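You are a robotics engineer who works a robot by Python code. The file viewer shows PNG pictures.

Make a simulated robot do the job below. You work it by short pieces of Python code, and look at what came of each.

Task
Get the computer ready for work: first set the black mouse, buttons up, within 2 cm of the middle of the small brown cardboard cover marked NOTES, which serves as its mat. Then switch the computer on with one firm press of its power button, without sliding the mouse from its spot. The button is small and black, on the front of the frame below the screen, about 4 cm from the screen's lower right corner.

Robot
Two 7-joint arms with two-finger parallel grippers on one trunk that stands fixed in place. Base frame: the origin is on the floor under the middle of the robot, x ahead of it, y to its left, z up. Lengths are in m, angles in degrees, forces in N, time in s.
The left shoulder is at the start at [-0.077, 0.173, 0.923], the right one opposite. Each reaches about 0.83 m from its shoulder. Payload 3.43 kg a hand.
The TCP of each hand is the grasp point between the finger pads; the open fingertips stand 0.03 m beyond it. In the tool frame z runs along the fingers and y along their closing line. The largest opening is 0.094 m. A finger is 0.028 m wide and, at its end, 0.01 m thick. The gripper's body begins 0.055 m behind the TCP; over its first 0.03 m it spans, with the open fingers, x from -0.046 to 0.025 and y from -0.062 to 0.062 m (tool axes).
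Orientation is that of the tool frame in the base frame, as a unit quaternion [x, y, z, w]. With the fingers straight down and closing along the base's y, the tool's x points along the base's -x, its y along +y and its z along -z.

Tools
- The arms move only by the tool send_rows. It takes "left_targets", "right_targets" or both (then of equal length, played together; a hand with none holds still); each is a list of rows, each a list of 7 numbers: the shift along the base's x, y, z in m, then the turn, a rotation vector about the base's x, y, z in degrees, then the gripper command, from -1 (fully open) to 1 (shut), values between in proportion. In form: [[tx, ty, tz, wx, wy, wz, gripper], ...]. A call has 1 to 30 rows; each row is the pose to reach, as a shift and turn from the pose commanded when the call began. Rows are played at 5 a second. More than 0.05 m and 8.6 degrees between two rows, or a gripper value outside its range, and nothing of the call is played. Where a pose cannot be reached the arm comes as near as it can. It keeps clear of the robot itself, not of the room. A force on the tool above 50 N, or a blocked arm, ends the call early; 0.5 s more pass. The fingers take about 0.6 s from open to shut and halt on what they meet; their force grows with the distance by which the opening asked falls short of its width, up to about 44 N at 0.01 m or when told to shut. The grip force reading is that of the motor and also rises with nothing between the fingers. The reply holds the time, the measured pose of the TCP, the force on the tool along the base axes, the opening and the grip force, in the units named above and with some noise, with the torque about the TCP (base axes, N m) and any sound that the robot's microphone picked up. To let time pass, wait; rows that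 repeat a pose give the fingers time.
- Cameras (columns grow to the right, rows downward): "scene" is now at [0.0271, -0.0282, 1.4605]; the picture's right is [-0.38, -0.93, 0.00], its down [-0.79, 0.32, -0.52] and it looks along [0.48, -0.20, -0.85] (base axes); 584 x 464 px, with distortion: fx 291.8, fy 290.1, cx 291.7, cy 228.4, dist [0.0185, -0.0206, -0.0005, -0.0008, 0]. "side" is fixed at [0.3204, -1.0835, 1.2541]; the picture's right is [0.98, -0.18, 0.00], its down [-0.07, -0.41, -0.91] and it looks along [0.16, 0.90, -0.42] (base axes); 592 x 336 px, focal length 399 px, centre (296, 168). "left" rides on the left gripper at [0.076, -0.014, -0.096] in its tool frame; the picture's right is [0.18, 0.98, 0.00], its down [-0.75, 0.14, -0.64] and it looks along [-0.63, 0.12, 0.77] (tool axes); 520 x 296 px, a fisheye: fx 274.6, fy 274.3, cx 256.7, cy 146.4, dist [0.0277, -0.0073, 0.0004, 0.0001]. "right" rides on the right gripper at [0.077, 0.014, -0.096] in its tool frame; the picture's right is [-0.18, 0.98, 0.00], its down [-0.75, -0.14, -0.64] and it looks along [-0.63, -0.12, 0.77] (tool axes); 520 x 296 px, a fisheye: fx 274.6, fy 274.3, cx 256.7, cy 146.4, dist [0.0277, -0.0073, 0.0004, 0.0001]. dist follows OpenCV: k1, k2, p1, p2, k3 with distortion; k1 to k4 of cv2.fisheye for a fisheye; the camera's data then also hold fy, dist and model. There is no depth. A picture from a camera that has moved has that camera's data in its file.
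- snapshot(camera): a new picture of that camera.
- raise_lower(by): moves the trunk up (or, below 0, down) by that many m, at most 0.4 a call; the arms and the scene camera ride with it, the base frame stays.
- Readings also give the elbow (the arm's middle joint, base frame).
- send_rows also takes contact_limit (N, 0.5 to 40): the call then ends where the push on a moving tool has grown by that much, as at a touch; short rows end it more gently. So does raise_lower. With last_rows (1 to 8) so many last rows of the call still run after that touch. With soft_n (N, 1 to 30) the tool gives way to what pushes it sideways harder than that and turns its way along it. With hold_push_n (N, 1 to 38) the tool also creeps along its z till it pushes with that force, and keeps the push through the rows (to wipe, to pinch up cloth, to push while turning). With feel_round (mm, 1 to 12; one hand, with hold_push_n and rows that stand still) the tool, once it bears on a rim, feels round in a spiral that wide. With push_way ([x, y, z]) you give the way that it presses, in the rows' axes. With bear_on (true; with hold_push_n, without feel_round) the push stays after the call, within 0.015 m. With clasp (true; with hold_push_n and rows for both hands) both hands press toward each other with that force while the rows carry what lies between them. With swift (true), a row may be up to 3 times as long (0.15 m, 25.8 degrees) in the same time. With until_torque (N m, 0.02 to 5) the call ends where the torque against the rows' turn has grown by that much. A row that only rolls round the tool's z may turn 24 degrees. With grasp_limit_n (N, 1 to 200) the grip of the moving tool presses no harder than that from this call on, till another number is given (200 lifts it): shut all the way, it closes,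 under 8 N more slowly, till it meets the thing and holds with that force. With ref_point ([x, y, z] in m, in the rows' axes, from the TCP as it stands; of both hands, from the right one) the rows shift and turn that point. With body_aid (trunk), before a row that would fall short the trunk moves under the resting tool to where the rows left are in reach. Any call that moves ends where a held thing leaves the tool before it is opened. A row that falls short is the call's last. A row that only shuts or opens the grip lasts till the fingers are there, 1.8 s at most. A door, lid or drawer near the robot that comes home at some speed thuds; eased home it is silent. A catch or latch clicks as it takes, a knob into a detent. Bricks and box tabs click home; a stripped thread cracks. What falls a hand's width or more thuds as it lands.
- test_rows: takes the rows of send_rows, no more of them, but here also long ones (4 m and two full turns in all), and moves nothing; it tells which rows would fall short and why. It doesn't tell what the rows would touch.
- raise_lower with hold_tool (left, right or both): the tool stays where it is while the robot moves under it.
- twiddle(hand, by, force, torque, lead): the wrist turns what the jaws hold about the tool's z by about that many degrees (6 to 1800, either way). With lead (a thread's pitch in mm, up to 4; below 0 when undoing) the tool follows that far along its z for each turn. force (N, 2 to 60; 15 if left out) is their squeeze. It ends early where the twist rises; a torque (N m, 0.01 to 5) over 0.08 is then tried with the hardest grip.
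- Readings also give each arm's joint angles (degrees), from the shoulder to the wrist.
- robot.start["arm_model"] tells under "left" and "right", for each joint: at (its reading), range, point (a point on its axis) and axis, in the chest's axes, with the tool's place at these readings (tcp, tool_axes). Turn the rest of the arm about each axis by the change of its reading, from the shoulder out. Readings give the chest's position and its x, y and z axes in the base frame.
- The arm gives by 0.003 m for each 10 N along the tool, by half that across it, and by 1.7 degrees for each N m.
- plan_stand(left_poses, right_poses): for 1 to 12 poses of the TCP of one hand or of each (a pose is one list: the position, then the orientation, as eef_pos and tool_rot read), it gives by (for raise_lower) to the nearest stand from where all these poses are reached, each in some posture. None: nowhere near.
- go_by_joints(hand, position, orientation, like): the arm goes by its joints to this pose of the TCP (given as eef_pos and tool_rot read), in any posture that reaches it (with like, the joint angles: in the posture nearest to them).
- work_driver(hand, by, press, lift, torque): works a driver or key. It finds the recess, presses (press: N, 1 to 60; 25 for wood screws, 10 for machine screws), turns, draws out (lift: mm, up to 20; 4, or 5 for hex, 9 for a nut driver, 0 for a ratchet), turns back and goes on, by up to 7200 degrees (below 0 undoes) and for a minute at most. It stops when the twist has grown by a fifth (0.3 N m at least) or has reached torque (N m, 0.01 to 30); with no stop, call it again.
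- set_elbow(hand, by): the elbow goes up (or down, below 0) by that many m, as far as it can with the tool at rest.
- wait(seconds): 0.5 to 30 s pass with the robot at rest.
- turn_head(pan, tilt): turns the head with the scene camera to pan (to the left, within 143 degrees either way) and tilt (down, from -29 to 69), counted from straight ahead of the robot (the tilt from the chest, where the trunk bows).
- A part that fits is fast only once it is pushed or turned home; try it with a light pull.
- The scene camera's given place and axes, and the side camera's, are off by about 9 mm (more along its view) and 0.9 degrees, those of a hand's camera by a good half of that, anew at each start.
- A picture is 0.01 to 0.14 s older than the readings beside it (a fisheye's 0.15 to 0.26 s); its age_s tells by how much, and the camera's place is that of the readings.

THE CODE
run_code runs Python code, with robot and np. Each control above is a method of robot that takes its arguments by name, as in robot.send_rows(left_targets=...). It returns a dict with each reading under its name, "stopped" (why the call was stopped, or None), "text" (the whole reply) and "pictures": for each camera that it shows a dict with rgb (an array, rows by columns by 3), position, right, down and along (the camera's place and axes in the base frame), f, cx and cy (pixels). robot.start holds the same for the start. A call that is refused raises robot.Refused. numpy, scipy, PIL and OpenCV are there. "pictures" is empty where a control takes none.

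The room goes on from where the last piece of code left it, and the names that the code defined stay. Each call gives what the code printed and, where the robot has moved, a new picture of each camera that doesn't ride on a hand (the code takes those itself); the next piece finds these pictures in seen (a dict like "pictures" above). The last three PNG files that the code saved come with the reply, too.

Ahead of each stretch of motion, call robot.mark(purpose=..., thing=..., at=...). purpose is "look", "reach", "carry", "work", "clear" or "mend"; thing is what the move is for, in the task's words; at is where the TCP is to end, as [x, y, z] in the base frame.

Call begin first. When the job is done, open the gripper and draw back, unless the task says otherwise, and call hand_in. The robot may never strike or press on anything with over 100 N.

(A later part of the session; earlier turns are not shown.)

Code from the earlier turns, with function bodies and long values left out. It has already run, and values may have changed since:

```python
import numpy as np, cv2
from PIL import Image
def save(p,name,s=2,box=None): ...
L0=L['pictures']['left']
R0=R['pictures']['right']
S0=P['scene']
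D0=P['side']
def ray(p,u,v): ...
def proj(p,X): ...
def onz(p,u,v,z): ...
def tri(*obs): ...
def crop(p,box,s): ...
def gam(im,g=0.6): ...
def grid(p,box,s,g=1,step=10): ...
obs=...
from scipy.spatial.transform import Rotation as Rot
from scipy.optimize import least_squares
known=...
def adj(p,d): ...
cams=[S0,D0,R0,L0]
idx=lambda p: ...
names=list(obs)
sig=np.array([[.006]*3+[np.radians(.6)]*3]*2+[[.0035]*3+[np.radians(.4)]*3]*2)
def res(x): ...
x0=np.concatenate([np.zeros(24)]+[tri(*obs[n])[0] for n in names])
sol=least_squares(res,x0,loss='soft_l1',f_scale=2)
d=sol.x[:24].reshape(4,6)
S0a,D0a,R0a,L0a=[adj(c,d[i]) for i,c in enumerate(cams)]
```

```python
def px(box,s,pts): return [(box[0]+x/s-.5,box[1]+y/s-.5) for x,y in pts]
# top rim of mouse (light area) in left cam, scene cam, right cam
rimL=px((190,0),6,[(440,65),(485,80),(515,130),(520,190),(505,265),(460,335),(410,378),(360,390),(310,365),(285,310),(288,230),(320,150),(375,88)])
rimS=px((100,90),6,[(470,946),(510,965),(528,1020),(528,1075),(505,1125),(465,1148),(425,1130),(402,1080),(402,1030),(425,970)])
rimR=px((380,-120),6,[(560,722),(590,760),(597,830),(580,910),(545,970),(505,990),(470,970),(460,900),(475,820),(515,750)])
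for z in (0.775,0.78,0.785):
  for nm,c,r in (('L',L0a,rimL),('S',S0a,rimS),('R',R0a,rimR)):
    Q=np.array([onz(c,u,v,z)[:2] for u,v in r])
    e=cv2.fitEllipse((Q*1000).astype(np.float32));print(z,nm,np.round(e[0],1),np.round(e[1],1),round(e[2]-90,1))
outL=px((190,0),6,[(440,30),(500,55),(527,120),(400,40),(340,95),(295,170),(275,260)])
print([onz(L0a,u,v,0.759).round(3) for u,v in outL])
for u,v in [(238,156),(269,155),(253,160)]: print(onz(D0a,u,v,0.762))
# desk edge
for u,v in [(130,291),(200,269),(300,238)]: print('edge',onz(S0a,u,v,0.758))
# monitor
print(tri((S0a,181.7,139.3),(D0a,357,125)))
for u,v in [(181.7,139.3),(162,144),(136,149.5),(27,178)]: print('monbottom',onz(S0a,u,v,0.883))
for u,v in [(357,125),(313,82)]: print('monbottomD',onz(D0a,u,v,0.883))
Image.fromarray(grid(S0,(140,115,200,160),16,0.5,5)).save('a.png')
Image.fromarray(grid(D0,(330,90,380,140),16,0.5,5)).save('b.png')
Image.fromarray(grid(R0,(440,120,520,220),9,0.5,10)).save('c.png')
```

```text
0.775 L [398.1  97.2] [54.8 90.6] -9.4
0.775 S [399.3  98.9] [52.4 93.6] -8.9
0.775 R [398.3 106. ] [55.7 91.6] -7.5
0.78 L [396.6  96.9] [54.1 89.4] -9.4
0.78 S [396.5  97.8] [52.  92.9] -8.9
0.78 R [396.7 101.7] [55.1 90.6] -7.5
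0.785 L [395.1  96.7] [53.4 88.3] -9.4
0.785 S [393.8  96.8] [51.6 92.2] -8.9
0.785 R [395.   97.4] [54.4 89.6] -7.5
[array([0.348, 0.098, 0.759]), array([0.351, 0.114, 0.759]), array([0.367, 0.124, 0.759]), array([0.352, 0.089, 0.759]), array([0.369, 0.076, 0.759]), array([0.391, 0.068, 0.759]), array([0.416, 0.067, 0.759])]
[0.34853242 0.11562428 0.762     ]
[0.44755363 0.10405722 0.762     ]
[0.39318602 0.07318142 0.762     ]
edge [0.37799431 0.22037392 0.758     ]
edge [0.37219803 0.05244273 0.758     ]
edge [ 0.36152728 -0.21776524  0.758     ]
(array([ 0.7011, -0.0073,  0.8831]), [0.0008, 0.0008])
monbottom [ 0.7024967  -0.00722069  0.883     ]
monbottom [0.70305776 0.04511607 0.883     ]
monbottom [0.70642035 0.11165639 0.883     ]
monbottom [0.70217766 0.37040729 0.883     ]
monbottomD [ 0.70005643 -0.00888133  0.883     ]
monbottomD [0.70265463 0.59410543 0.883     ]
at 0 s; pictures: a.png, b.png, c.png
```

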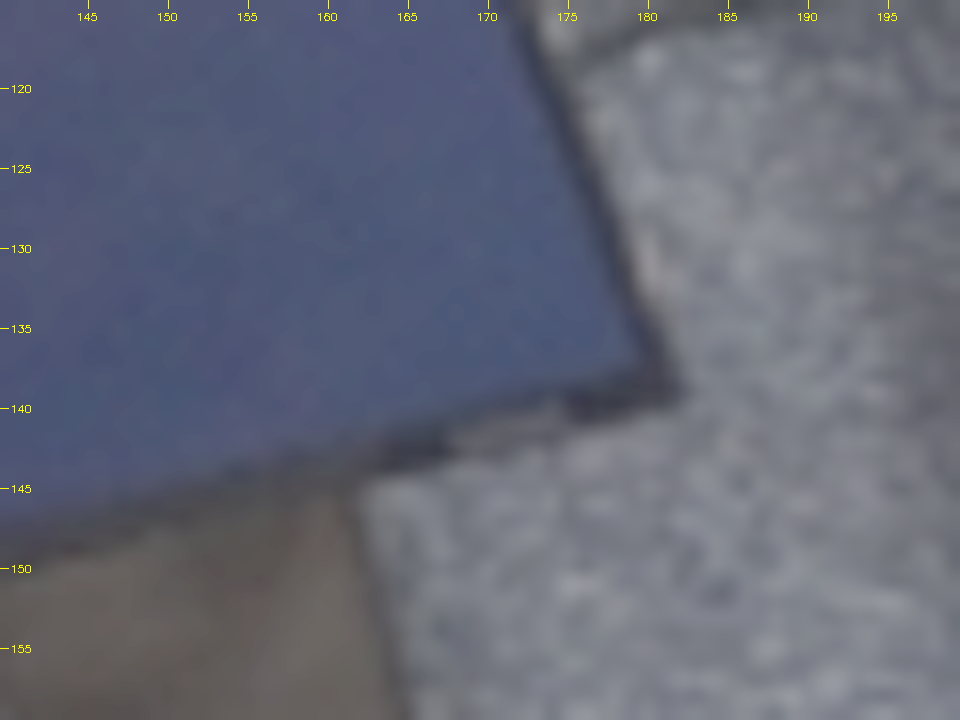

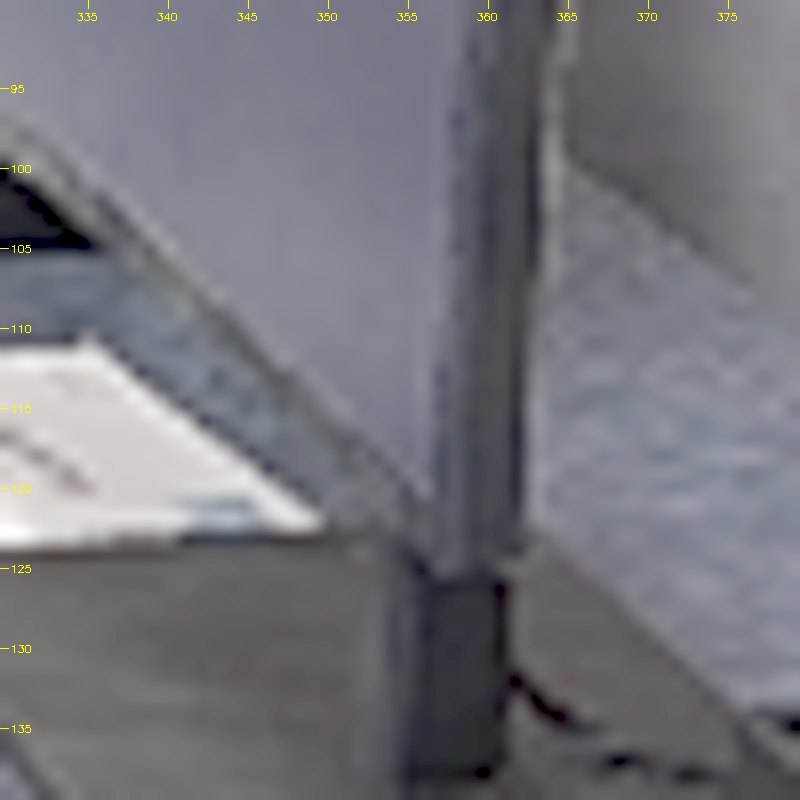

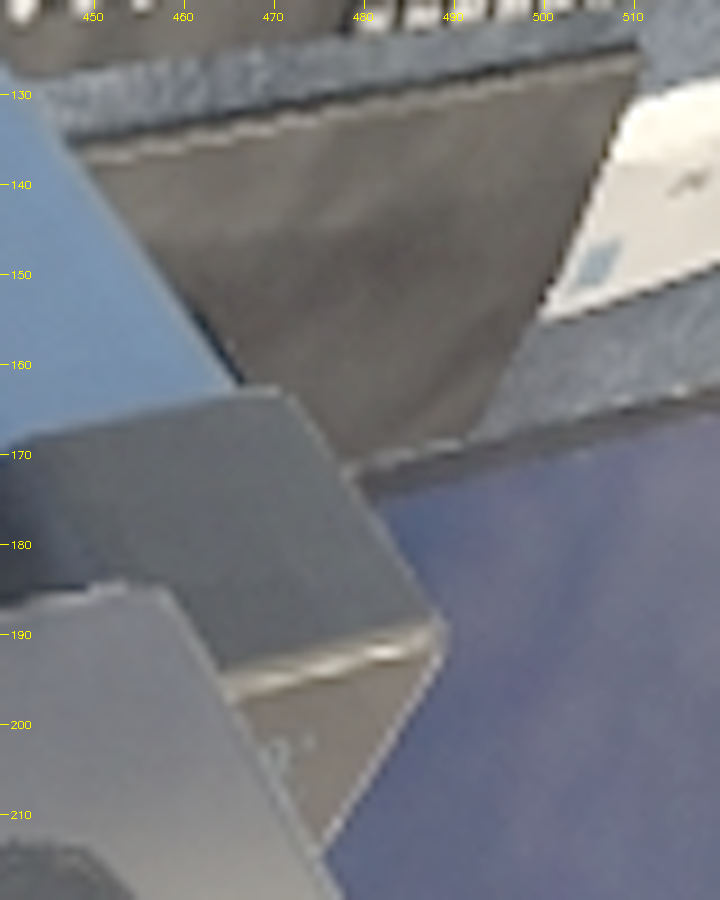

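```python
print(onz(S0a,171,141.3,0.888))
R_down=Rot.from_quat([0,1,0,0])
def ori(yaw=0,below=90):  # below: angle of fingers below horizontal
    return Rot.from_euler('z',yaw,degrees=True)*Rot.from_euler('y',-(90-below),degrees=True)*R_down
print(ori(0,25).as_matrix().round(3))
cmd={'left':[np.array(robot.start['left_eef_pos']),Rot.from_quat(robot.start['left_tool_rot']),-1.],
     'right':[np.array(robot.start['right_eef_pos']),Rot.from_quat(robot.start['right_tool_rot']),-1.]}
def ease(n,k=0.25):
    t=np.linspace(0,1,400);v=np.minimum(1,np.minimum(t,1-t)/k);v=np.sin(v*np.pi/2)
    s=np.concatenate([[0],np.cumsum((v[1:]+v[:-1])/2)]);s/=s[-1]
    return np.interp(np.arange(1,n+1)/n,t,s)
def bez(pts,s):
    pts=np.array(pts,float);T=np.linspace(0,1,300)
    def b(t):
        q=pts.copy()
        while len(q)>1:q=q[:-1]*(1-t)+q[1:]*t
        return q[0]
    C=np.array([b(t) for t in T]);Ls=np.concatenate([[0],np.cumsum(np.linalg.norm(np.diff(C,axis=0),axis=1))])
    if Ls[-1]<1e-9: return np.repeat(pts[:1],len(s),0)
    return np.stack([np.interp(s*Ls[-1],Ls,C[:,i]) for i in range(3)],1)
def mk(hand,via,Rg,g,n,rs=(0,1),gs=(0,1)):
    p0,R0_,g0=cmd[hand];s=ease(n);Pp=bez([p0]+list(via),s)
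    rv=(Rg*R0_.inv()).as_rotvec(degrees=True)
    sr=np.clip((s-rs[0])/(rs[1]-rs[0]),0,1);sg=np.clip((s-gs[0])/(gs[1]-gs[0]),0,1)
    rows=[list(map(float,[*(Pp[i]-p0),*(rv*sr[i]),g0+(g-g0)*sg[i]])) for i in range(n)]
    a=np.vstack([np.zeros(7),rows]);dd=np.diff(a,axis=0)
    print(hand,'max step',np.linalg.norm(dd[:,:3],axis=1).max().round(4),np.linalg.norm(dd[:,3:6],axis=1).max().round(2))
    return rows
def commit(hand,rows):
    r=rows[-1];c=cmd[hand];cmd[hand]=[c[0]+np.array(r[:3]),Rot.from_rotvec(r[3:6],degrees=True)*c[1],r[6]]
M=np.array([0.395,0.0968]);C=np.array([0.516,-0.4926])
pose=lambda p,R:[*map(float,p),*map(float,R.as_quat())]
print(robot.plan_stand(right_poses=[pose([*M,0.793],ori(-9)),pose([*C,0.795],ori(-33)),pose([*C,0.90],ori(-33))],left_poses=[pose([0.675,0.022,0.889],ori(0,25)),pose([0.58,0.022,0.93],ori(0,25)),pose([0.52,0.33,0.99],ori(0,25))])['text'])
rl=mk('left',[[0.38,0.26,1.08],[0.52,0.33,0.99]],ori(0,25),1.,16)
rr=mk('right',[[0.36,-0.08,1.08],[0.395,0.0968,1.0],[*M,0.875]],ori(-9),-1.,16)
print(robot.test_rows(left_targets=rl,right_targets=rr)['text'])
```

```text
[0.69891534 0.02047316 0.888     ]
[[-0.423  0.     0.906]
 [ 0.     1.     0.   ]
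 [-0.906  0.    -0.423]]
by: None
left max step 0.0247 4.96
right max step 0.0375 0.69
every row is in reach
at 0 s; pictures: scene, side
```

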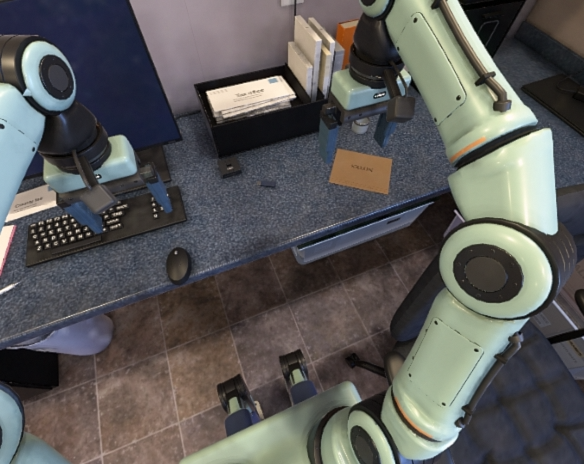

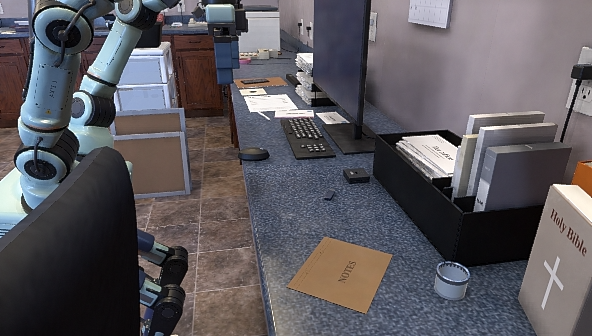

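```python
for nm,ps in [('mouse',pose([*M,0.793],ori(-9))),('cover',pose([*C,0.795],ori(-33))),('cover-9',pose([*C,0.795],ori(-9))),('cover up',pose([*C,0.88],ori(-33))),('btnR',pose([0.675,0.022,0.889],ori(0,25)))]:
    print(nm,robot.plan_stand(right_poses=[ps])['text'])
for nm,ps in [('btn',pose([0.675,0.022,0.889],ori(0,25))),('pre',pose([0.58,0.022,0.93],ori(0,25))),('wait',pose([0.52,0.33,0.99],ori(0,25)))]:
    print(nm,robot.plan_stand(left_poses=[ps])['text'])
def tr(hand,wps):
    p0,R0_,g0=cmd[hand]
    rows=[list(map(float,[*(np.array(p)-p0),*(R*R0_.inv()).as_rotvec(degrees=True),-1])) for p,R in wps]
    return robot.test_rows(**{hand+'_targets':rows})['text']
print(tr('right',[([0.38,-0.1,0.95],ori(-9)),([0.42,-0.15,0.85],ori(-20)),([*C,0.85],ori(-33)),([*C,0.795],ori(-33))]))
print(tr('left',[([0.52,0.33,0.99],ori(0,25)),([0.58,0.022,0.93],ori(0,25)),([0.675,0.022,0.889],ori(0,25))]))
```

```text
mouse by: 0.1
cover by: None
cover-9 by: None
cover up by: None
btnR by: 0.1
btn by: 0.1
pre by: 0.0
wait by: 0.0
right hand would fall short: row 3, 4 (row 3: the arm is stretched; short by 0.097 m and 3.0 degrees; no clear posture reaches the last pose from here; it does with the tool turned by [-16.0, -25.0, 0.0] degrees about the base axes; with body_aid the robot looks for a place from which the rows are in reach)
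every row is in reach
at 0 s; pictures: scene, side
```

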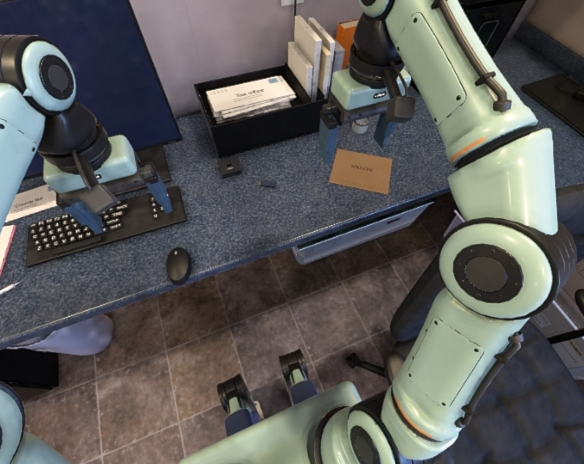

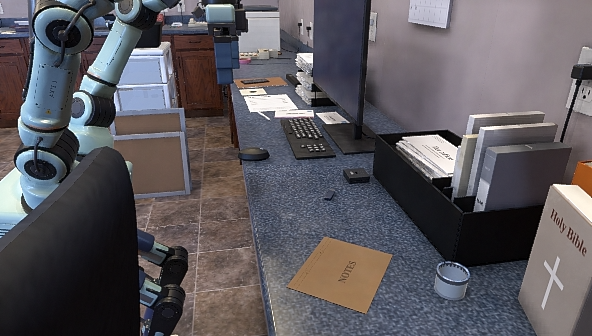

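```python
for b in (60,55,50):
    u=lambda y:np.array([np.cos(np.radians(y)),np.sin(np.radians(y))])
    Cg=C-0.01*u(-33)
    print(b,tr('right',[([0.38,-0.1,0.95],ori(-9,b)),([0.42,-0.15,0.85],ori(-20,b)),([*Cg,0.85],ori(-33,b)),([*Cg,0.79],ori(-33,b))]))
    print(robot.plan_stand(right_poses=[pose([0.385,0.098,0.793],ori(-9,b)),pose([*Cg,0.793],ori(-33,b))])['text'])
    rl=mk('left',[[0.38,0.26,1.08],[0.52,0.33,0.99]],ori(0,25),1.,16)
    rr=mk('right',[[0.34,-0.08,1.08],[0.33,0.10,0.95],[0.385,0.098,0.793]],ori(-9,b),-1.,16)
    print(robot.test_rows(left_targets=rl,right_targets=rr)['text'])
```

```text
60 every row is in reach
by: 0.1
left max step 0.0247 4.96
right max step 0.0419 2.39
every row is in reach
55 every row is in reach
by: 0.1
left max step 0.0247 4.96
right max step 0.0419 2.76
every row is in reach
50 every row is in reach
by: 0.1
left max step 0.0247 4.96
right max step 0.0419 3.13
every row is in reach
at 0 s; pictures: scene, side
```

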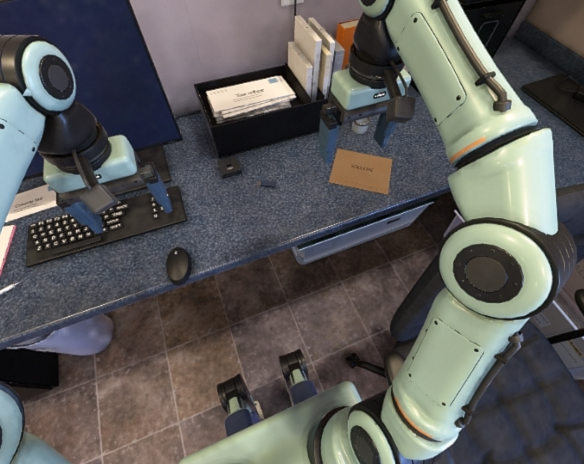

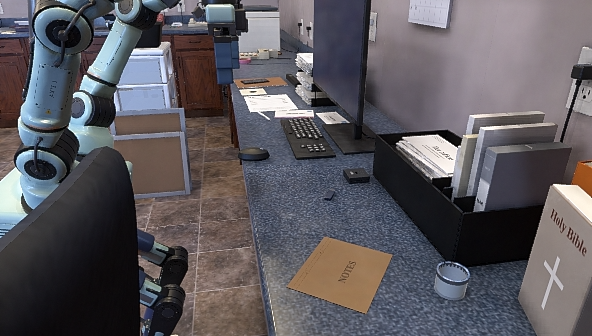

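```python
Rg=ori(-9,55);zt=Rg.as_matrix()[:,2]
G=np.array([*(M-0.008*u(-9)),0.795])
pre=G-0.08*zt
rl=mk('left',[[0.38,0.28,1.08],[0.52,0.33,0.99]],ori(0,25),1.,16)
rr=mk('right',[[0.33,-0.08,1.07],G-0.17*zt,pre],Rg,-1.,16)
t=robot.test_rows(left_targets=rl,right_targets=rr)['text'];print(t)
if 'every row' in t:
    robot.mark(purpose='reach',thing='black mouse',at=[float(a) for a in pre])
    r=robot.send_rows(left_targets=rl,right_targets=rr);print(r['text'])
    commit('left',rl);commit('right',rr)
    R1=robot.snapshot(camera='right')['pictures']['right'];L1=robot.snapshot(camera='left')['pictures']['left']
    save(R1,'r.png');save(L1,'l.png')
```

```text
left max step 0.0251 4.96
right max step 0.0377 2.76
every row is in reach
time_s: 4.1
left_eef_pos: [0.5197, 0.3301, 0.9893]
left_tool_rot: [-0.001, 0.844, 0.0, 0.537]
left_contact_force: [-0.5, -0.7, 0.5]
left_ft_torque: [0.0, -0.02, 0.0]
left_width: 0.0001
left_grasp_force: 34.3
left_joint angles: [43.2, 11.0, 38.1, 96.7, 31.6, -2.2, -58.9]
left_elbow: [0.0564, 0.3214, 1.1784]
right_eef_pos: [0.3413, 0.1062, 0.8595]
right_tool_rot: [0.074, 0.951, -0.024, 0.299]
right_contact_force: [0.8, 0.0, 0.3]
right_ft_torque: [-0.01, -0.05, 0.01]
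right_width: 0.0941
right_grasp_force: 0.0
right_joint angles: [-36.5, 35.4, 17.9, 104.5, -78.1, 60.8, 105.7]
right_elbow: [0.1378, -0.1289, 1.1609]
left joints allow a turn about the tool's z of: [220.0, -340.0]
right joints allow a turn about the tool's z of: [70.0, -280.0]
trunk travel left (down, up): [-0.2, 0.135]
chest position: [-0.1052, -0.0004, 0.9286]
chest axes: [[0.9831, 0.0, -0.183], [0.0, 1.0, 0.0001], [0.183, -0.0001, 0.9831]]
head pan, tilt: [-22.2, 58.8]
at 4 s; pictures: scene, side, r.png, l.png
```

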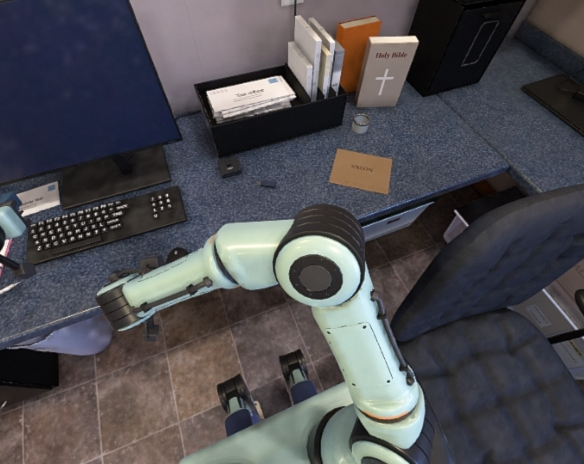

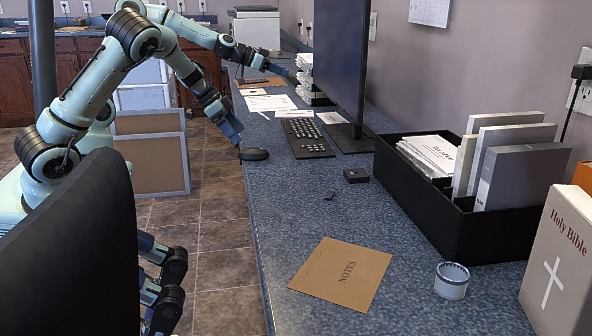

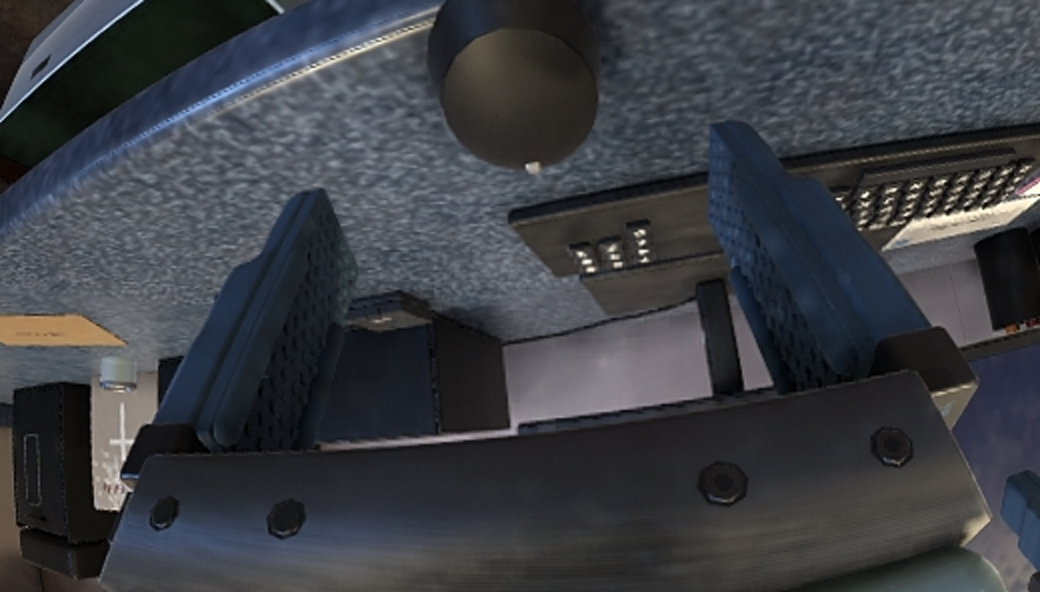

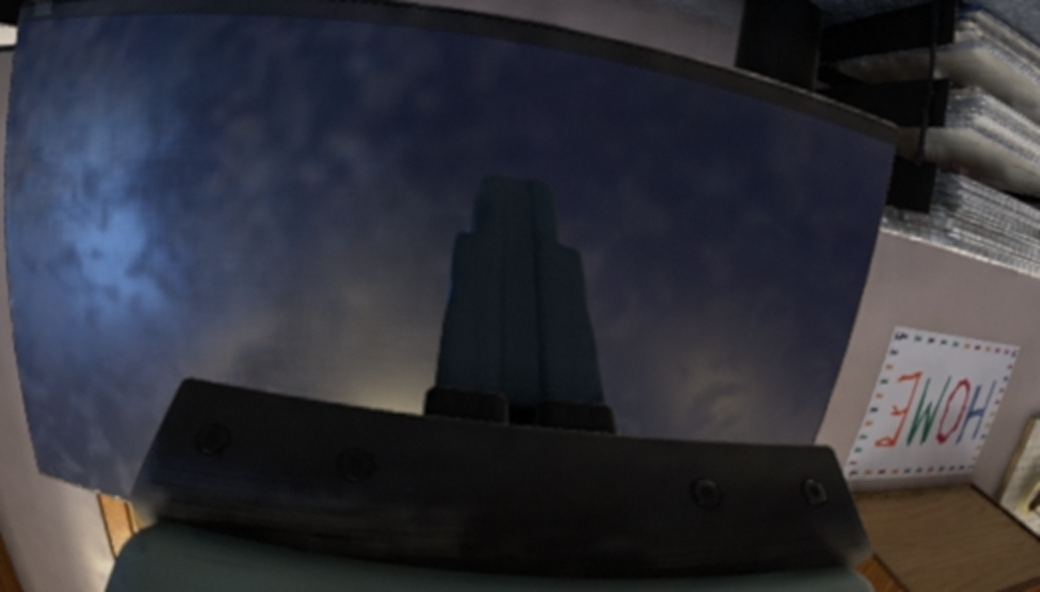

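```python
Rr0=Rot.from_quat(robot.start['right_tool_rot']);Rl0=Rot.from_quat(robot.start['left_tool_rot'])
dR=np.concatenate([Rr0.inv().apply(d[2,:3]),Rr0.inv().apply(d[2,3:])]);dL=np.concatenate([Rl0.inv().apply(d[3,:3]),Rl0.inv().apply(d[3,3:])])
def hadj(p,q,dt):
    Q=Rot.from_quat(q);return adj(p,np.concatenate([Q.apply(dt[:3]),Q.apply(dt[3:])]))
r1=r
R1a=hadj(R1,r['right_tool_rot'],dR);L1a=hadj(L1,r['left_tool_rot'],dL)
def ell(c,yaw,a,b,z):
    t=np.linspace(0,2*np.pi,40);return np.array([[*(c+a*np.cos(x)*u(yaw)+b*np.sin(x)*u(yaw+90)),z] for x in t])
box=(190,0,350,150);s=6
im=grid(R1,box,s,0.6)
def draw(im,p,X,box,s,col):
    for q in proj(p,X): cv2.circle(im,(int((q[0]-box[0]+.5)*s),int((q[1]-box[1]+.5)*s)),2,col,-1)
draw(im,R1a,ell(M,-9,0.045,0.0268,0.785),box,s,(255,0,0));draw(im,R1a,ell(M,-9,0.05,0.0295,0.76),box,s,(0,255,0))
draw(im,R1a,[[0.421,0.0925,0.7935],[0.5265,0.0521,0.7677],[0.5609,0.1248,0.7789]],box,s,(0,255,255))
Image.fromarray(im).save('a.png')
Image.fromarray(grid(L1,(0,0,100,40),10,0.45)).save('b.png')
Image.fromarray(grid(R1,(240,185,380,235),8,0.45)).save('c.png')
```

```text
at 4 s; pictures: a.png, b.png, c.png
```

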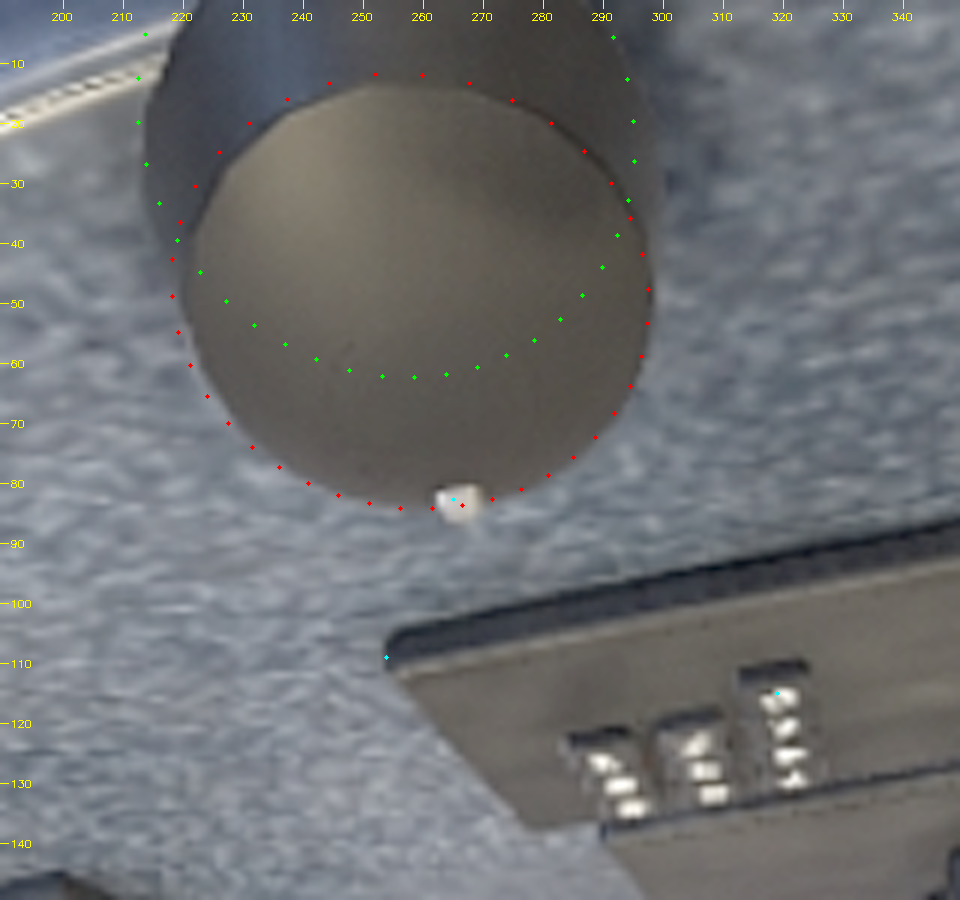

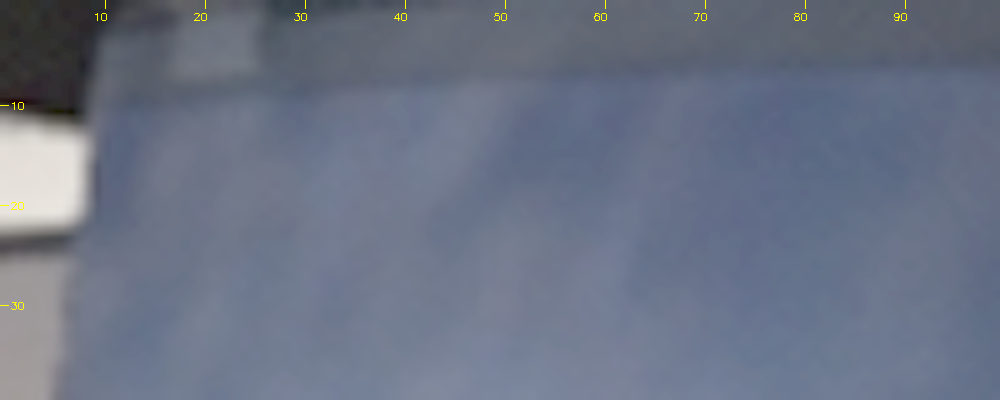

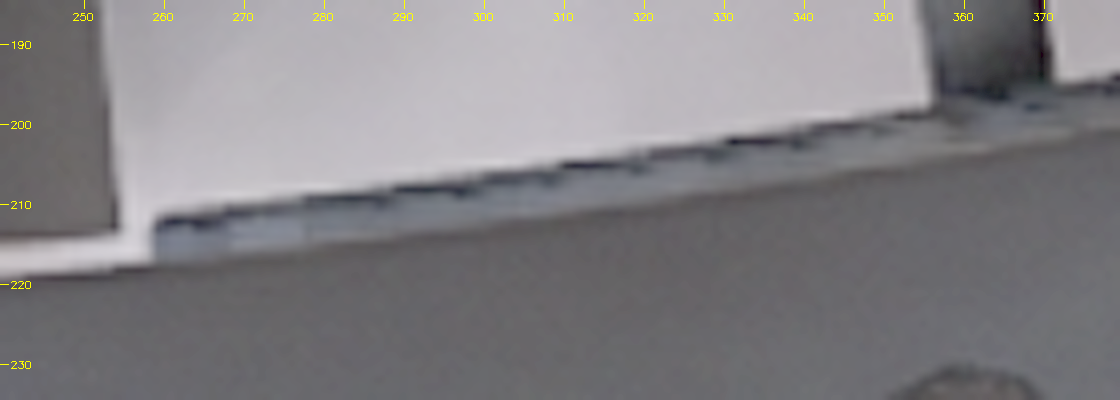

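```python
G=np.array([G[0],G[1],0.7958])
rr=mk('right',[G],Rg,-0.75,6)
rr.append(rr[-1][:6]+[1.0])
robot.mark(purpose='reach',thing='black mouse',at=[float(a) for a in G])
r=robot.send_rows(right_targets=rr,grasp_limit_n=18);print(r['text']);commit('right',rr)
r2=r
R2=robot.snapshot(camera='right')['pictures']['right'];save(R2,'r.png')
```

```text
right max step 0.0162 0.0
time_s: 7.4
left_eef_pos: [0.5198, 0.3298, 0.9894]
left_tool_rot: [-0.001, 0.844, 0.0, 0.537]
left_contact_force: [0.1, -0.2, -0.2]
left_ft_torque: [0.01, 0.01, 0.04]
left_width: 0.0001
left_grasp_force: 34.1
left_joint angles: [43.0, 11.0, 37.9, 96.7, 31.6, -2.2, -58.9]
left_elbow: [0.054, 0.3209, 1.1809]
right_eef_pos: [0.3881, 0.0985, 0.7942]
right_tool_rot: [0.075, 0.951, -0.025, 0.299]
right_contact_force: [0.0, -1.0, 0.5]
right_ft_torque: [-0.05, 0.02, 0.01]
right_width: 0.0553
right_grasp_force: 15.8
right_joint angles: [-32.8, 43.8, 13.3, 99.6, -85.0, 54.3, 107.5]
right_elbow: [0.1706, -0.1163, 1.126]
right joints allow a turn about the tool's z of: [60.0, -280.0]
trunk travel left (down, up): [-0.2, 0.135]
chest position: [-0.1052, -0.0003, 0.9286]
chest axes: [[0.9831, 0.0, -0.1831], [0.0, 1.0, 0.0], [0.1831, 0.0, 0.9831]]
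head pan, tilt: [-22.2, 58.8]
at 7 s; pictures: scene, side, r.png
```

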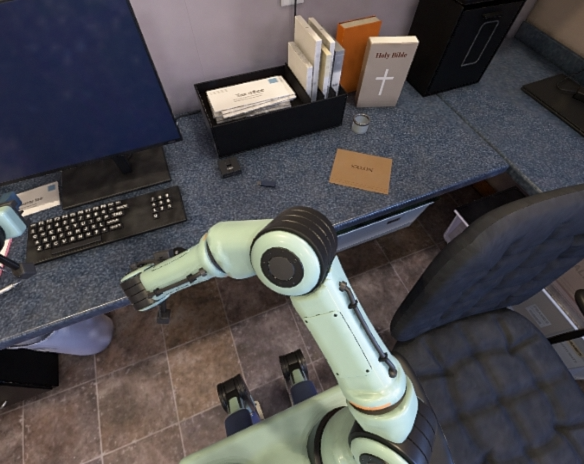

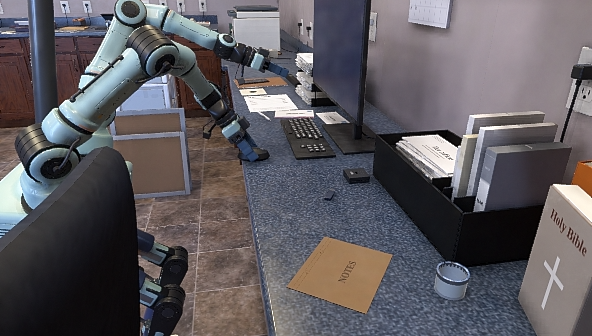

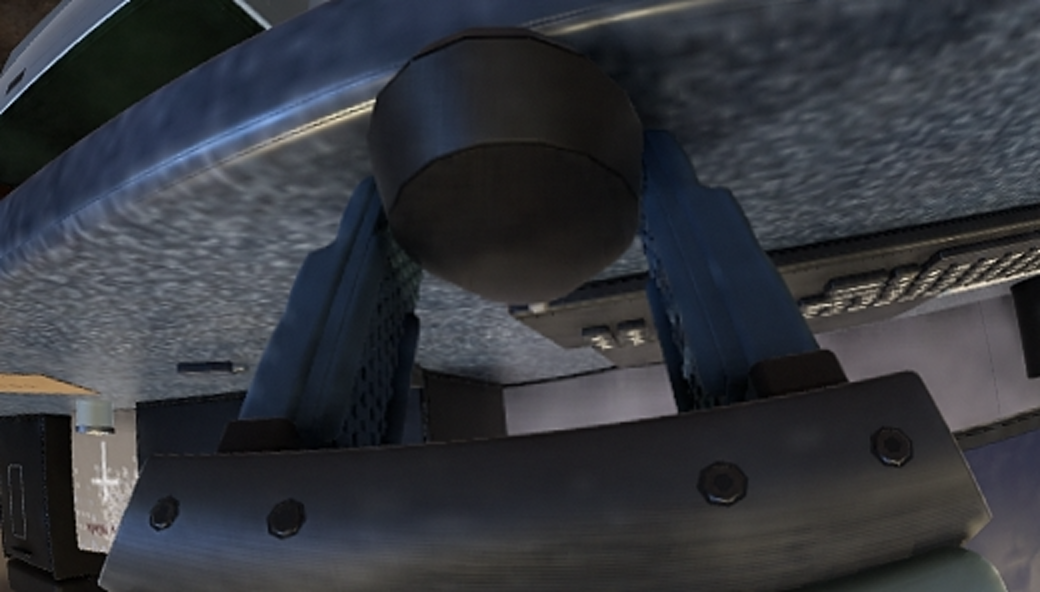

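```python
S2=seen['scene'];D2=seen['side']
S2a=adj(S2,d[0]);D2a=adj(D2,d[1])
im=grid(S2,(360,150,584,464),3,0.5,20);imD=grid(D2,(0,120,200,336),4,0.5,20)
# epipolar lines of side outline points
ptsD=[(100,148),(115,150),(126,162),(133,190),(138,250),(138,320),(70,172),(30,212),(2,240)]
cols=[(255,0,0),(0,255,0),(0,128,255),(255,255,0),(255,0,255),(0,255,255),(255,128,0),(255,255,255),(128,255,128)]
for (a,b),c in zip(ptsD,cols):
    o,dd=ray(D2a,a,b);cv2.circle(imD,(int((a+.5)*4),int((b-120+.5)*4)),4,c,-1)
    for y in np.arange(-0.8,-0.29,0.05):
        X=o+dd*(y-o[1])/dd[1];q=proj(S2a,X)[0];pp=(int((q[0]-360+.5)*3),int((q[1]-150+.5)*3))
        cv2.circle(im,pp,3,c,-1)
        if abs(y+0.5)<1e-6 : cv2.circle(im,pp,7,c,1);print((a,b),X.round(3))
Image.fromarray(im).save('a.png');Image.fromarray(imD).save('b.png')
```

```text
(100, 148) [ 0.135 -0.5    1.044]
(115, 150) [ 0.155 -0.5    1.039]
(126, 162) [ 0.167 -0.5    1.019]
(133, 190) [ 0.169 -0.5    0.971]
(138, 250) [ 0.159 -0.5    0.86 ]
(138, 320) [ 0.134 -0.5    0.711]
(70, 172) [ 0.087 -0.5    1.009]
(30, 212) [ 0.017 -0.5    0.949]
(2, 240) [-0.033 -0.5    0.905]
at 7 s; pictures: a.png, b.png
```

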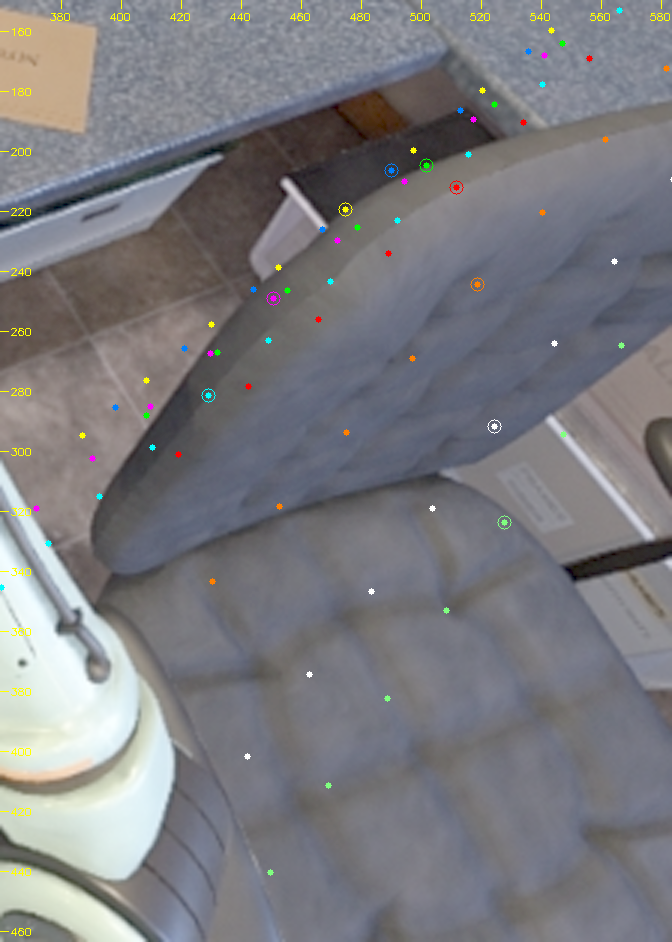

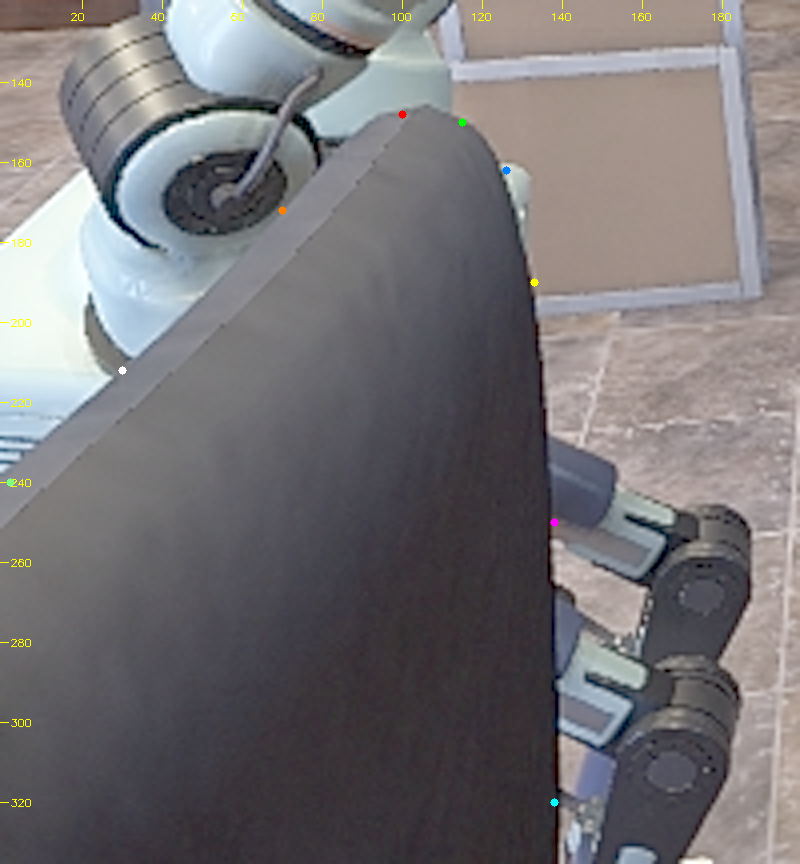

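```python
AM=robot.start['arm_model'];CP=np.array(r['chest position']);CA=np.array(r['chest axes'])
def fk(hand,q):
    m=AM[hand];Rm=np.eye(3);t=np.zeros(3);pts=[]
    for i in range(7):
        a=np.array(m['axis'][i]);p=np.array(m['point'][i]);pts.append(Rm@p+t)
        Ri=Rot.from_rotvec(a/np.linalg.norm(a)*np.radians(q[i]-m['at'][i])).as_matrix()
        t=Rm@(p-Ri@p)+t;Rm=Rm@Ri
    tcp=Rm@np.array(m['tcp'])+t;Rt=Rm@np.array(m['tool_axes']).T
    return CA.T@tcp+CP,CA.T@Rt,np.array(pts)@CA+CP
print(fk('right',r['right_joint angles']))
def ikstep(hand,q,p,Rt):
    q=np.array(q,float)
    def err(q):
        a,b,_=fk(hand,q);return np.concatenate([p-a,0.3*Rot.from_matrix(Rt.as_matrix()@b.T).as_rotvec()])
    for _ in range(8):
        e=err(q);J=np.stack([(e-err(q+np.eye(7)[i]*0.01))/0.01 for i in range(7)],1)
        q+=np.linalg.pinv(J)@e
    return q
Rp=ori(-33,55)
off=M-np.array(r2['right_eef_pos'][:2]);print('off',off)
offp=Rot.from_euler('z',-24,degrees=True).apply([*off,0])[:2]
PL=np.array([*(C-offp),0.7975])
Gc=cmd['right'][0]
rr=mk('right',[Gc+[0,0,0.12],Gc+[0.02,-0.05,0.12],PL+[-0.03,0.12,0.09],PL+[0,0,0.09],PL+[0,0,0.02]],Rp,1.,22,rs=(0.1,0.9))
q=r['right_joint angles']
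for row in rr:
    p=Gc+row[:3];q=ikstep('right',q,p,Rot.from_rotvec(row[3:6],degrees=True)*cmd['right'][1])
    print(p.round(3),fk('right',q)[2][3].round(3),q.round(0))
print(robot.test_rows(right_targets=rr)['text'])
```

```text
(array([0.38795776, 0.09743299, 0.79402797]), array([[-0.81080733,  0.15711852,  0.5638847 ],
       [ 0.12697203,  0.98757409, -0.09259885],
       [-0.57142673, -0.00340477, -0.82068174]]), array([[-0.10289735, -0.1195    ,  0.77711665],
       [-0.0757097 , -0.17370072,  0.92310724],
       [-0.00611441, -0.16364197,  0.98947553],
       [ 0.16973614, -0.11260046,  1.12612137],
       [ 0.22124607, -0.03373343,  1.08799299],
       [ 0.27239813,  0.11635764,  0.96226681],
       [ 0.31187389,  0.10995471,  0.9048162 ]]))
off [ 0.0069 -0.0017]
right max step 0.0379 1.67
[0.387 0.098 0.801] [ 0.167 -0.115  1.13 ] [-33.  43.  14. 100. -84.  55. 107.]
[0.387 0.097 0.817] [ 0.163 -0.119  1.136] [-33.  41.  14.  99. -83.  56. 105.]
[0.389 0.092 0.841] [ 0.156 -0.129  1.146] [-33.  39.  15.  99. -80.  57. 101.]
[0.394 0.074 0.866] [ 0.146 -0.146  1.158] [-31.  35.  16.  99. -77.  57.  97.]
[0.401 0.042 0.882] [ 0.137 -0.167  1.168] [-29.  30.  16. 101. -75.  57.  94.]
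[0.409 0.006 0.89 ] [ 0.128 -0.188  1.175] [-26.  27.  16. 102. -74.  55.  92.]
[ 0.417 -0.031  0.895] [ 0.118 -0.206  1.181] [-22.  23.  15. 104. -74.  53.  89.]
[ 0.424 -0.068  0.897] [ 0.11  -0.222  1.185] [-19.  20.  13. 105. -73.  51.  87.]
[ 0.432 -0.105  0.897] [ 0.102 -0.236  1.187] [-15.  18.  12. 105. -72.  48.  84.]
[ 0.439 -0.142  0.897] [ 0.096 -0.247  1.188] [-12.  16.  11. 105. -71.  46.  80.]
[ 0.447 -0.179  0.895] [ 0.092 -0.256  1.188] [ -8.  15.   9. 104. -69.  43.  77.]
[ 0.454 -0.217  0.894] [ 0.09  -0.265  1.187] [ -4.  15.   8. 103. -67.  41.  73.]
[ 0.462 -0.254  0.891] [ 0.09  -0.272  1.184] [ -1.  15.   7. 100. -65.  38.  68.]
[ 0.469 -0.291  0.888] [ 0.093 -0.28   1.179] [  3.  15.   6.  97. -62.  36.  63.]
[ 0.477 -0.328  0.884] [ 0.098 -0.288  1.172] [  7.  17.   5.  93. -58.  35.  58.]
[ 0.484 -0.365  0.88 ] [ 0.105 -0.296  1.163] [ 11.  18.   5.  89. -54.  34.  52.]
[ 0.492 -0.401  0.874] [ 0.114 -0.306  1.15 ] [ 15.  21.   5.  84. -50.  33.  46.]
[ 0.499 -0.436  0.865] [ 0.124 -0.317  1.135] [ 19.  24.   6.  78. -46.  34.  41.]
[ 0.505 -0.465  0.853] [ 0.132 -0.328  1.118] [ 23.  28.   7.  73. -43.  33.  36.]
[ 0.509 -0.483  0.838] [ 0.139 -0.337  1.103] [ 25.  31.   8.  69. -42.  33.  33.]
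[ 0.51  -0.488  0.823] [ 0.143 -0.34   1.095] [ 26.  32.   8.  69. -42.  31.  33.]
[ 0.51  -0.488  0.818] [ 0.145 -0.34   1.093] [ 26.  33.   8.  69. -42.  31.  33.]
every row is in reach
at 7 s; pictures: scene, side
```

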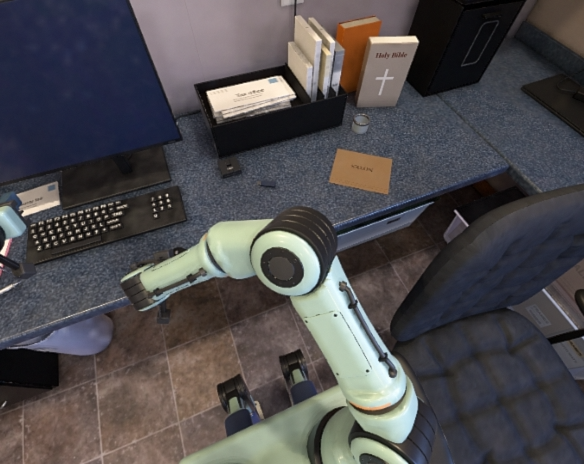

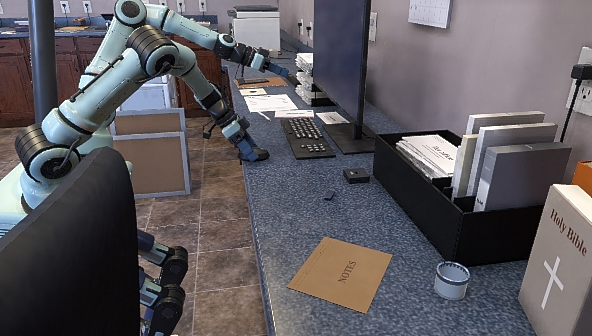

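```python
robot.mark(purpose='carry',thing='black mouse',at=[float(a) for a in PL])
r=robot.send_rows(right_targets=rr);print(r['text']);commit('right',rr);r3=r
R3=robot.snapshot(camera='right')['pictures']['right'];save(R3,'r.png')
```

```text
time_s: 12.2
left_eef_pos: [0.5199, 0.3297, 0.9894]
left_tool_rot: [0.0, 0.844, 0.0, 0.537]
left_contact_force: [0.0, 0.1, 0.1]
left_ft_torque: [0.01, -0.05, -0.05]
left_width: 0.0001
left_grasp_force: 34.5
left_joint angles: [43.2, 11.1, 38.1, 96.7, 31.5, -2.2, -58.9]
left_elbow: [0.0538, 0.3223, 1.1803]
right_eef_pos: [0.5096, -0.4882, 0.8166]
right_tool_rot: [0.27, 0.914, -0.085, 0.291]
right_contact_force: [-0.1, -0.6, -0.7]
right_ft_torque: [0.02, 0.0, -0.01]
right_width: 0.0553
right_grasp_force: 15.5
right_joint angles: [26.0, 33.0, 7.4, 68.9, -41.7, 30.1, 32.8]
right_elbow: [0.1449, -0.3403, 1.0933]
right joints allow a turn about the tool's z of: [200.0, -220.0]
trunk travel left (down, up): [-0.2, 0.135]
chest position: [-0.1051, -0.0004, 0.929]
chest axes: [[0.9831, 0.0, -0.183], [0.0, 1.0, 0.0001], [0.183, -0.0001, 0.9831]]
head pan, tilt: [-22.2, 58.8]
at 12 s; pictures: scene, side, r.png
```

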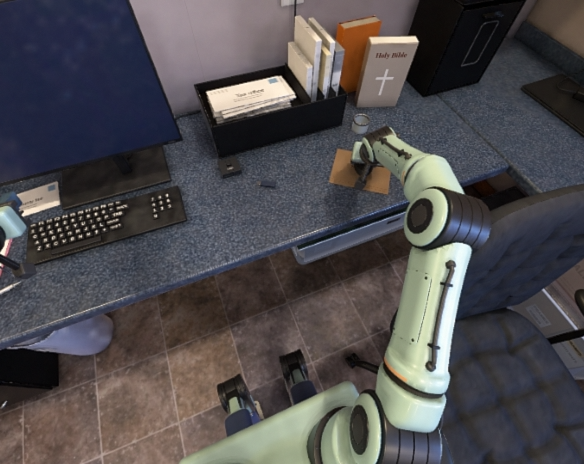

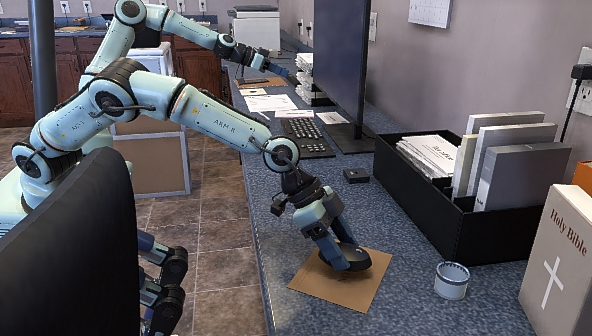

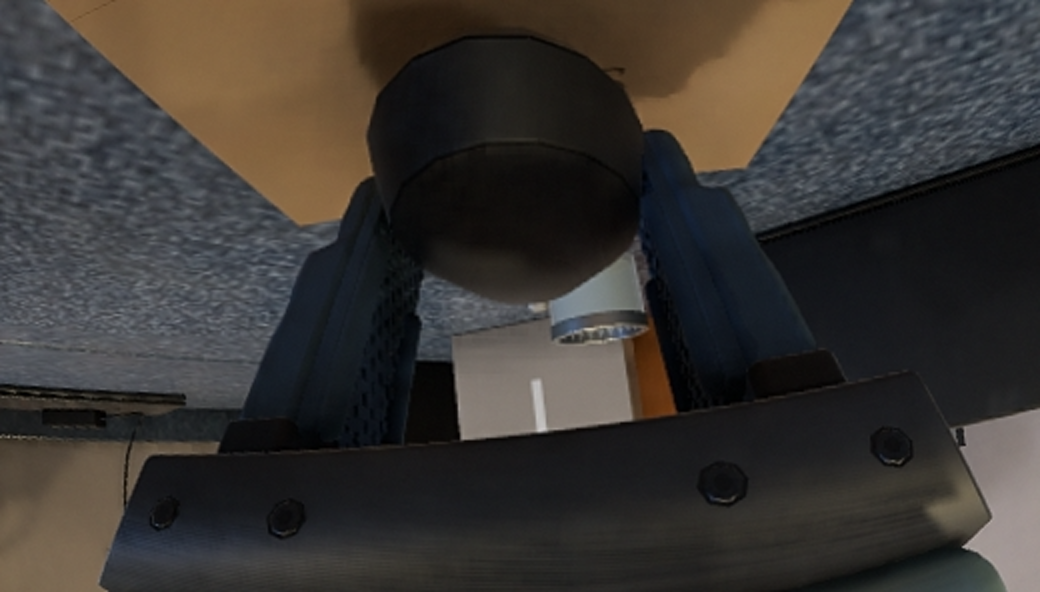

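```python
R3a=hadj(R3,r3['right_tool_rot'],dR)
print(onz(R3a,150,112,0.76),onz(R3a,373.5,83,0.76))
D3=seen['side'];D3a=adj(D3,d[1]);box=(280,200,410,320);s=7
im=grid(D3,box,s,0.6)
Mc=np.array(r3['right_eef_pos'][:2])+offp;dz=r3['right_eef_pos'][2]-r2['right_eef_pos'][2]
draw(im,D3a,ell(Mc,-33,0.045,0.0268,0.785+dz),box,s,(255,0,0));draw(im,D3a,ell(Mc,-33,0.05,0.0295,0.76+dz),box,s,(0,255,0))
Image.fromarray(im).save('a.png');print(Mc,C)
```

```text
[ 0.52332301 -0.60919083  0.76      ] [ 0.63106112 -0.46459355  0.76      ]
[ 0.51521201 -0.49255951] [ 0.516  -0.4926]
at 12 s; pictures: a.png
```

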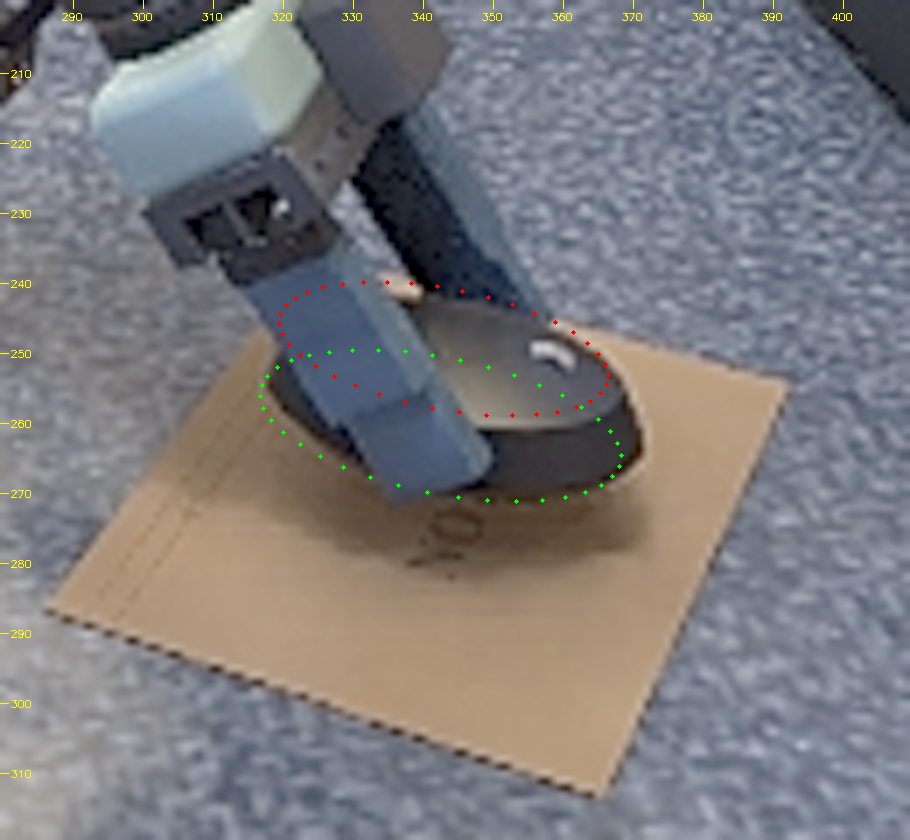

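```python
rr=[[-0.001*k/6,0,-z,0,0,0,1.] for k,z in enumerate([0.005,0.01,0.015,0.019,0.022,0.025],1)]
robot.mark(purpose='carry',thing='black mouse',at=[float(a) for a in PL])
r=robot.send_rows(right_targets=rr,contact_limit=3);print(r['text']);r4=r
```

```text
time_s: 14.1
left_eef_pos: [0.5198, 0.3298, 0.9893]
left_tool_rot: [-0.001, 0.844, 0.0, 0.537]
left_contact_force: [1.0, 0.3, 0.7]
left_ft_torque: [0.0, -0.01, 0.01]
left_width: 0.0001
left_grasp_force: 34.3
left_joint angles: [43.2, 11.1, 38.1, 96.7, 31.5, -2.2, -58.9]
left_elbow: [0.0538, 0.3223, 1.1803]
right_eef_pos: [0.509, -0.4899, 0.7959]
right_tool_rot: [0.269, 0.914, -0.085, 0.291]
right_contact_force: [-0.7, -0.7, -1.3]
right_ft_torque: [-0.05, -0.03, -0.01]
right_width: 0.0553
right_grasp_force: 16.3
right_joint angles: [25.6, 34.5, 5.7, 70.0, -42.7, 27.3, 34.5]
right_elbow: [0.1478, -0.3404, 1.0845]
right joints allow a turn about the tool's z of: [200.0, -220.0]
trunk travel left (down, up): [-0.2, 0.135]
chest position: [-0.1052, -0.0003, 0.9289]
chest axes: [[0.9831, 0.0, -0.1829], [0.0, 1.0, 0.0], [0.1829, 0.0, 0.9831]]
head pan, tilt: [-22.2, 58.8]
stopped in row 6 (right hand): the force on the tool changed by as much as was asked; the commanded pose now lies on the row's line, as far along as the tool got
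at 14 s; pictures: scene, side
```

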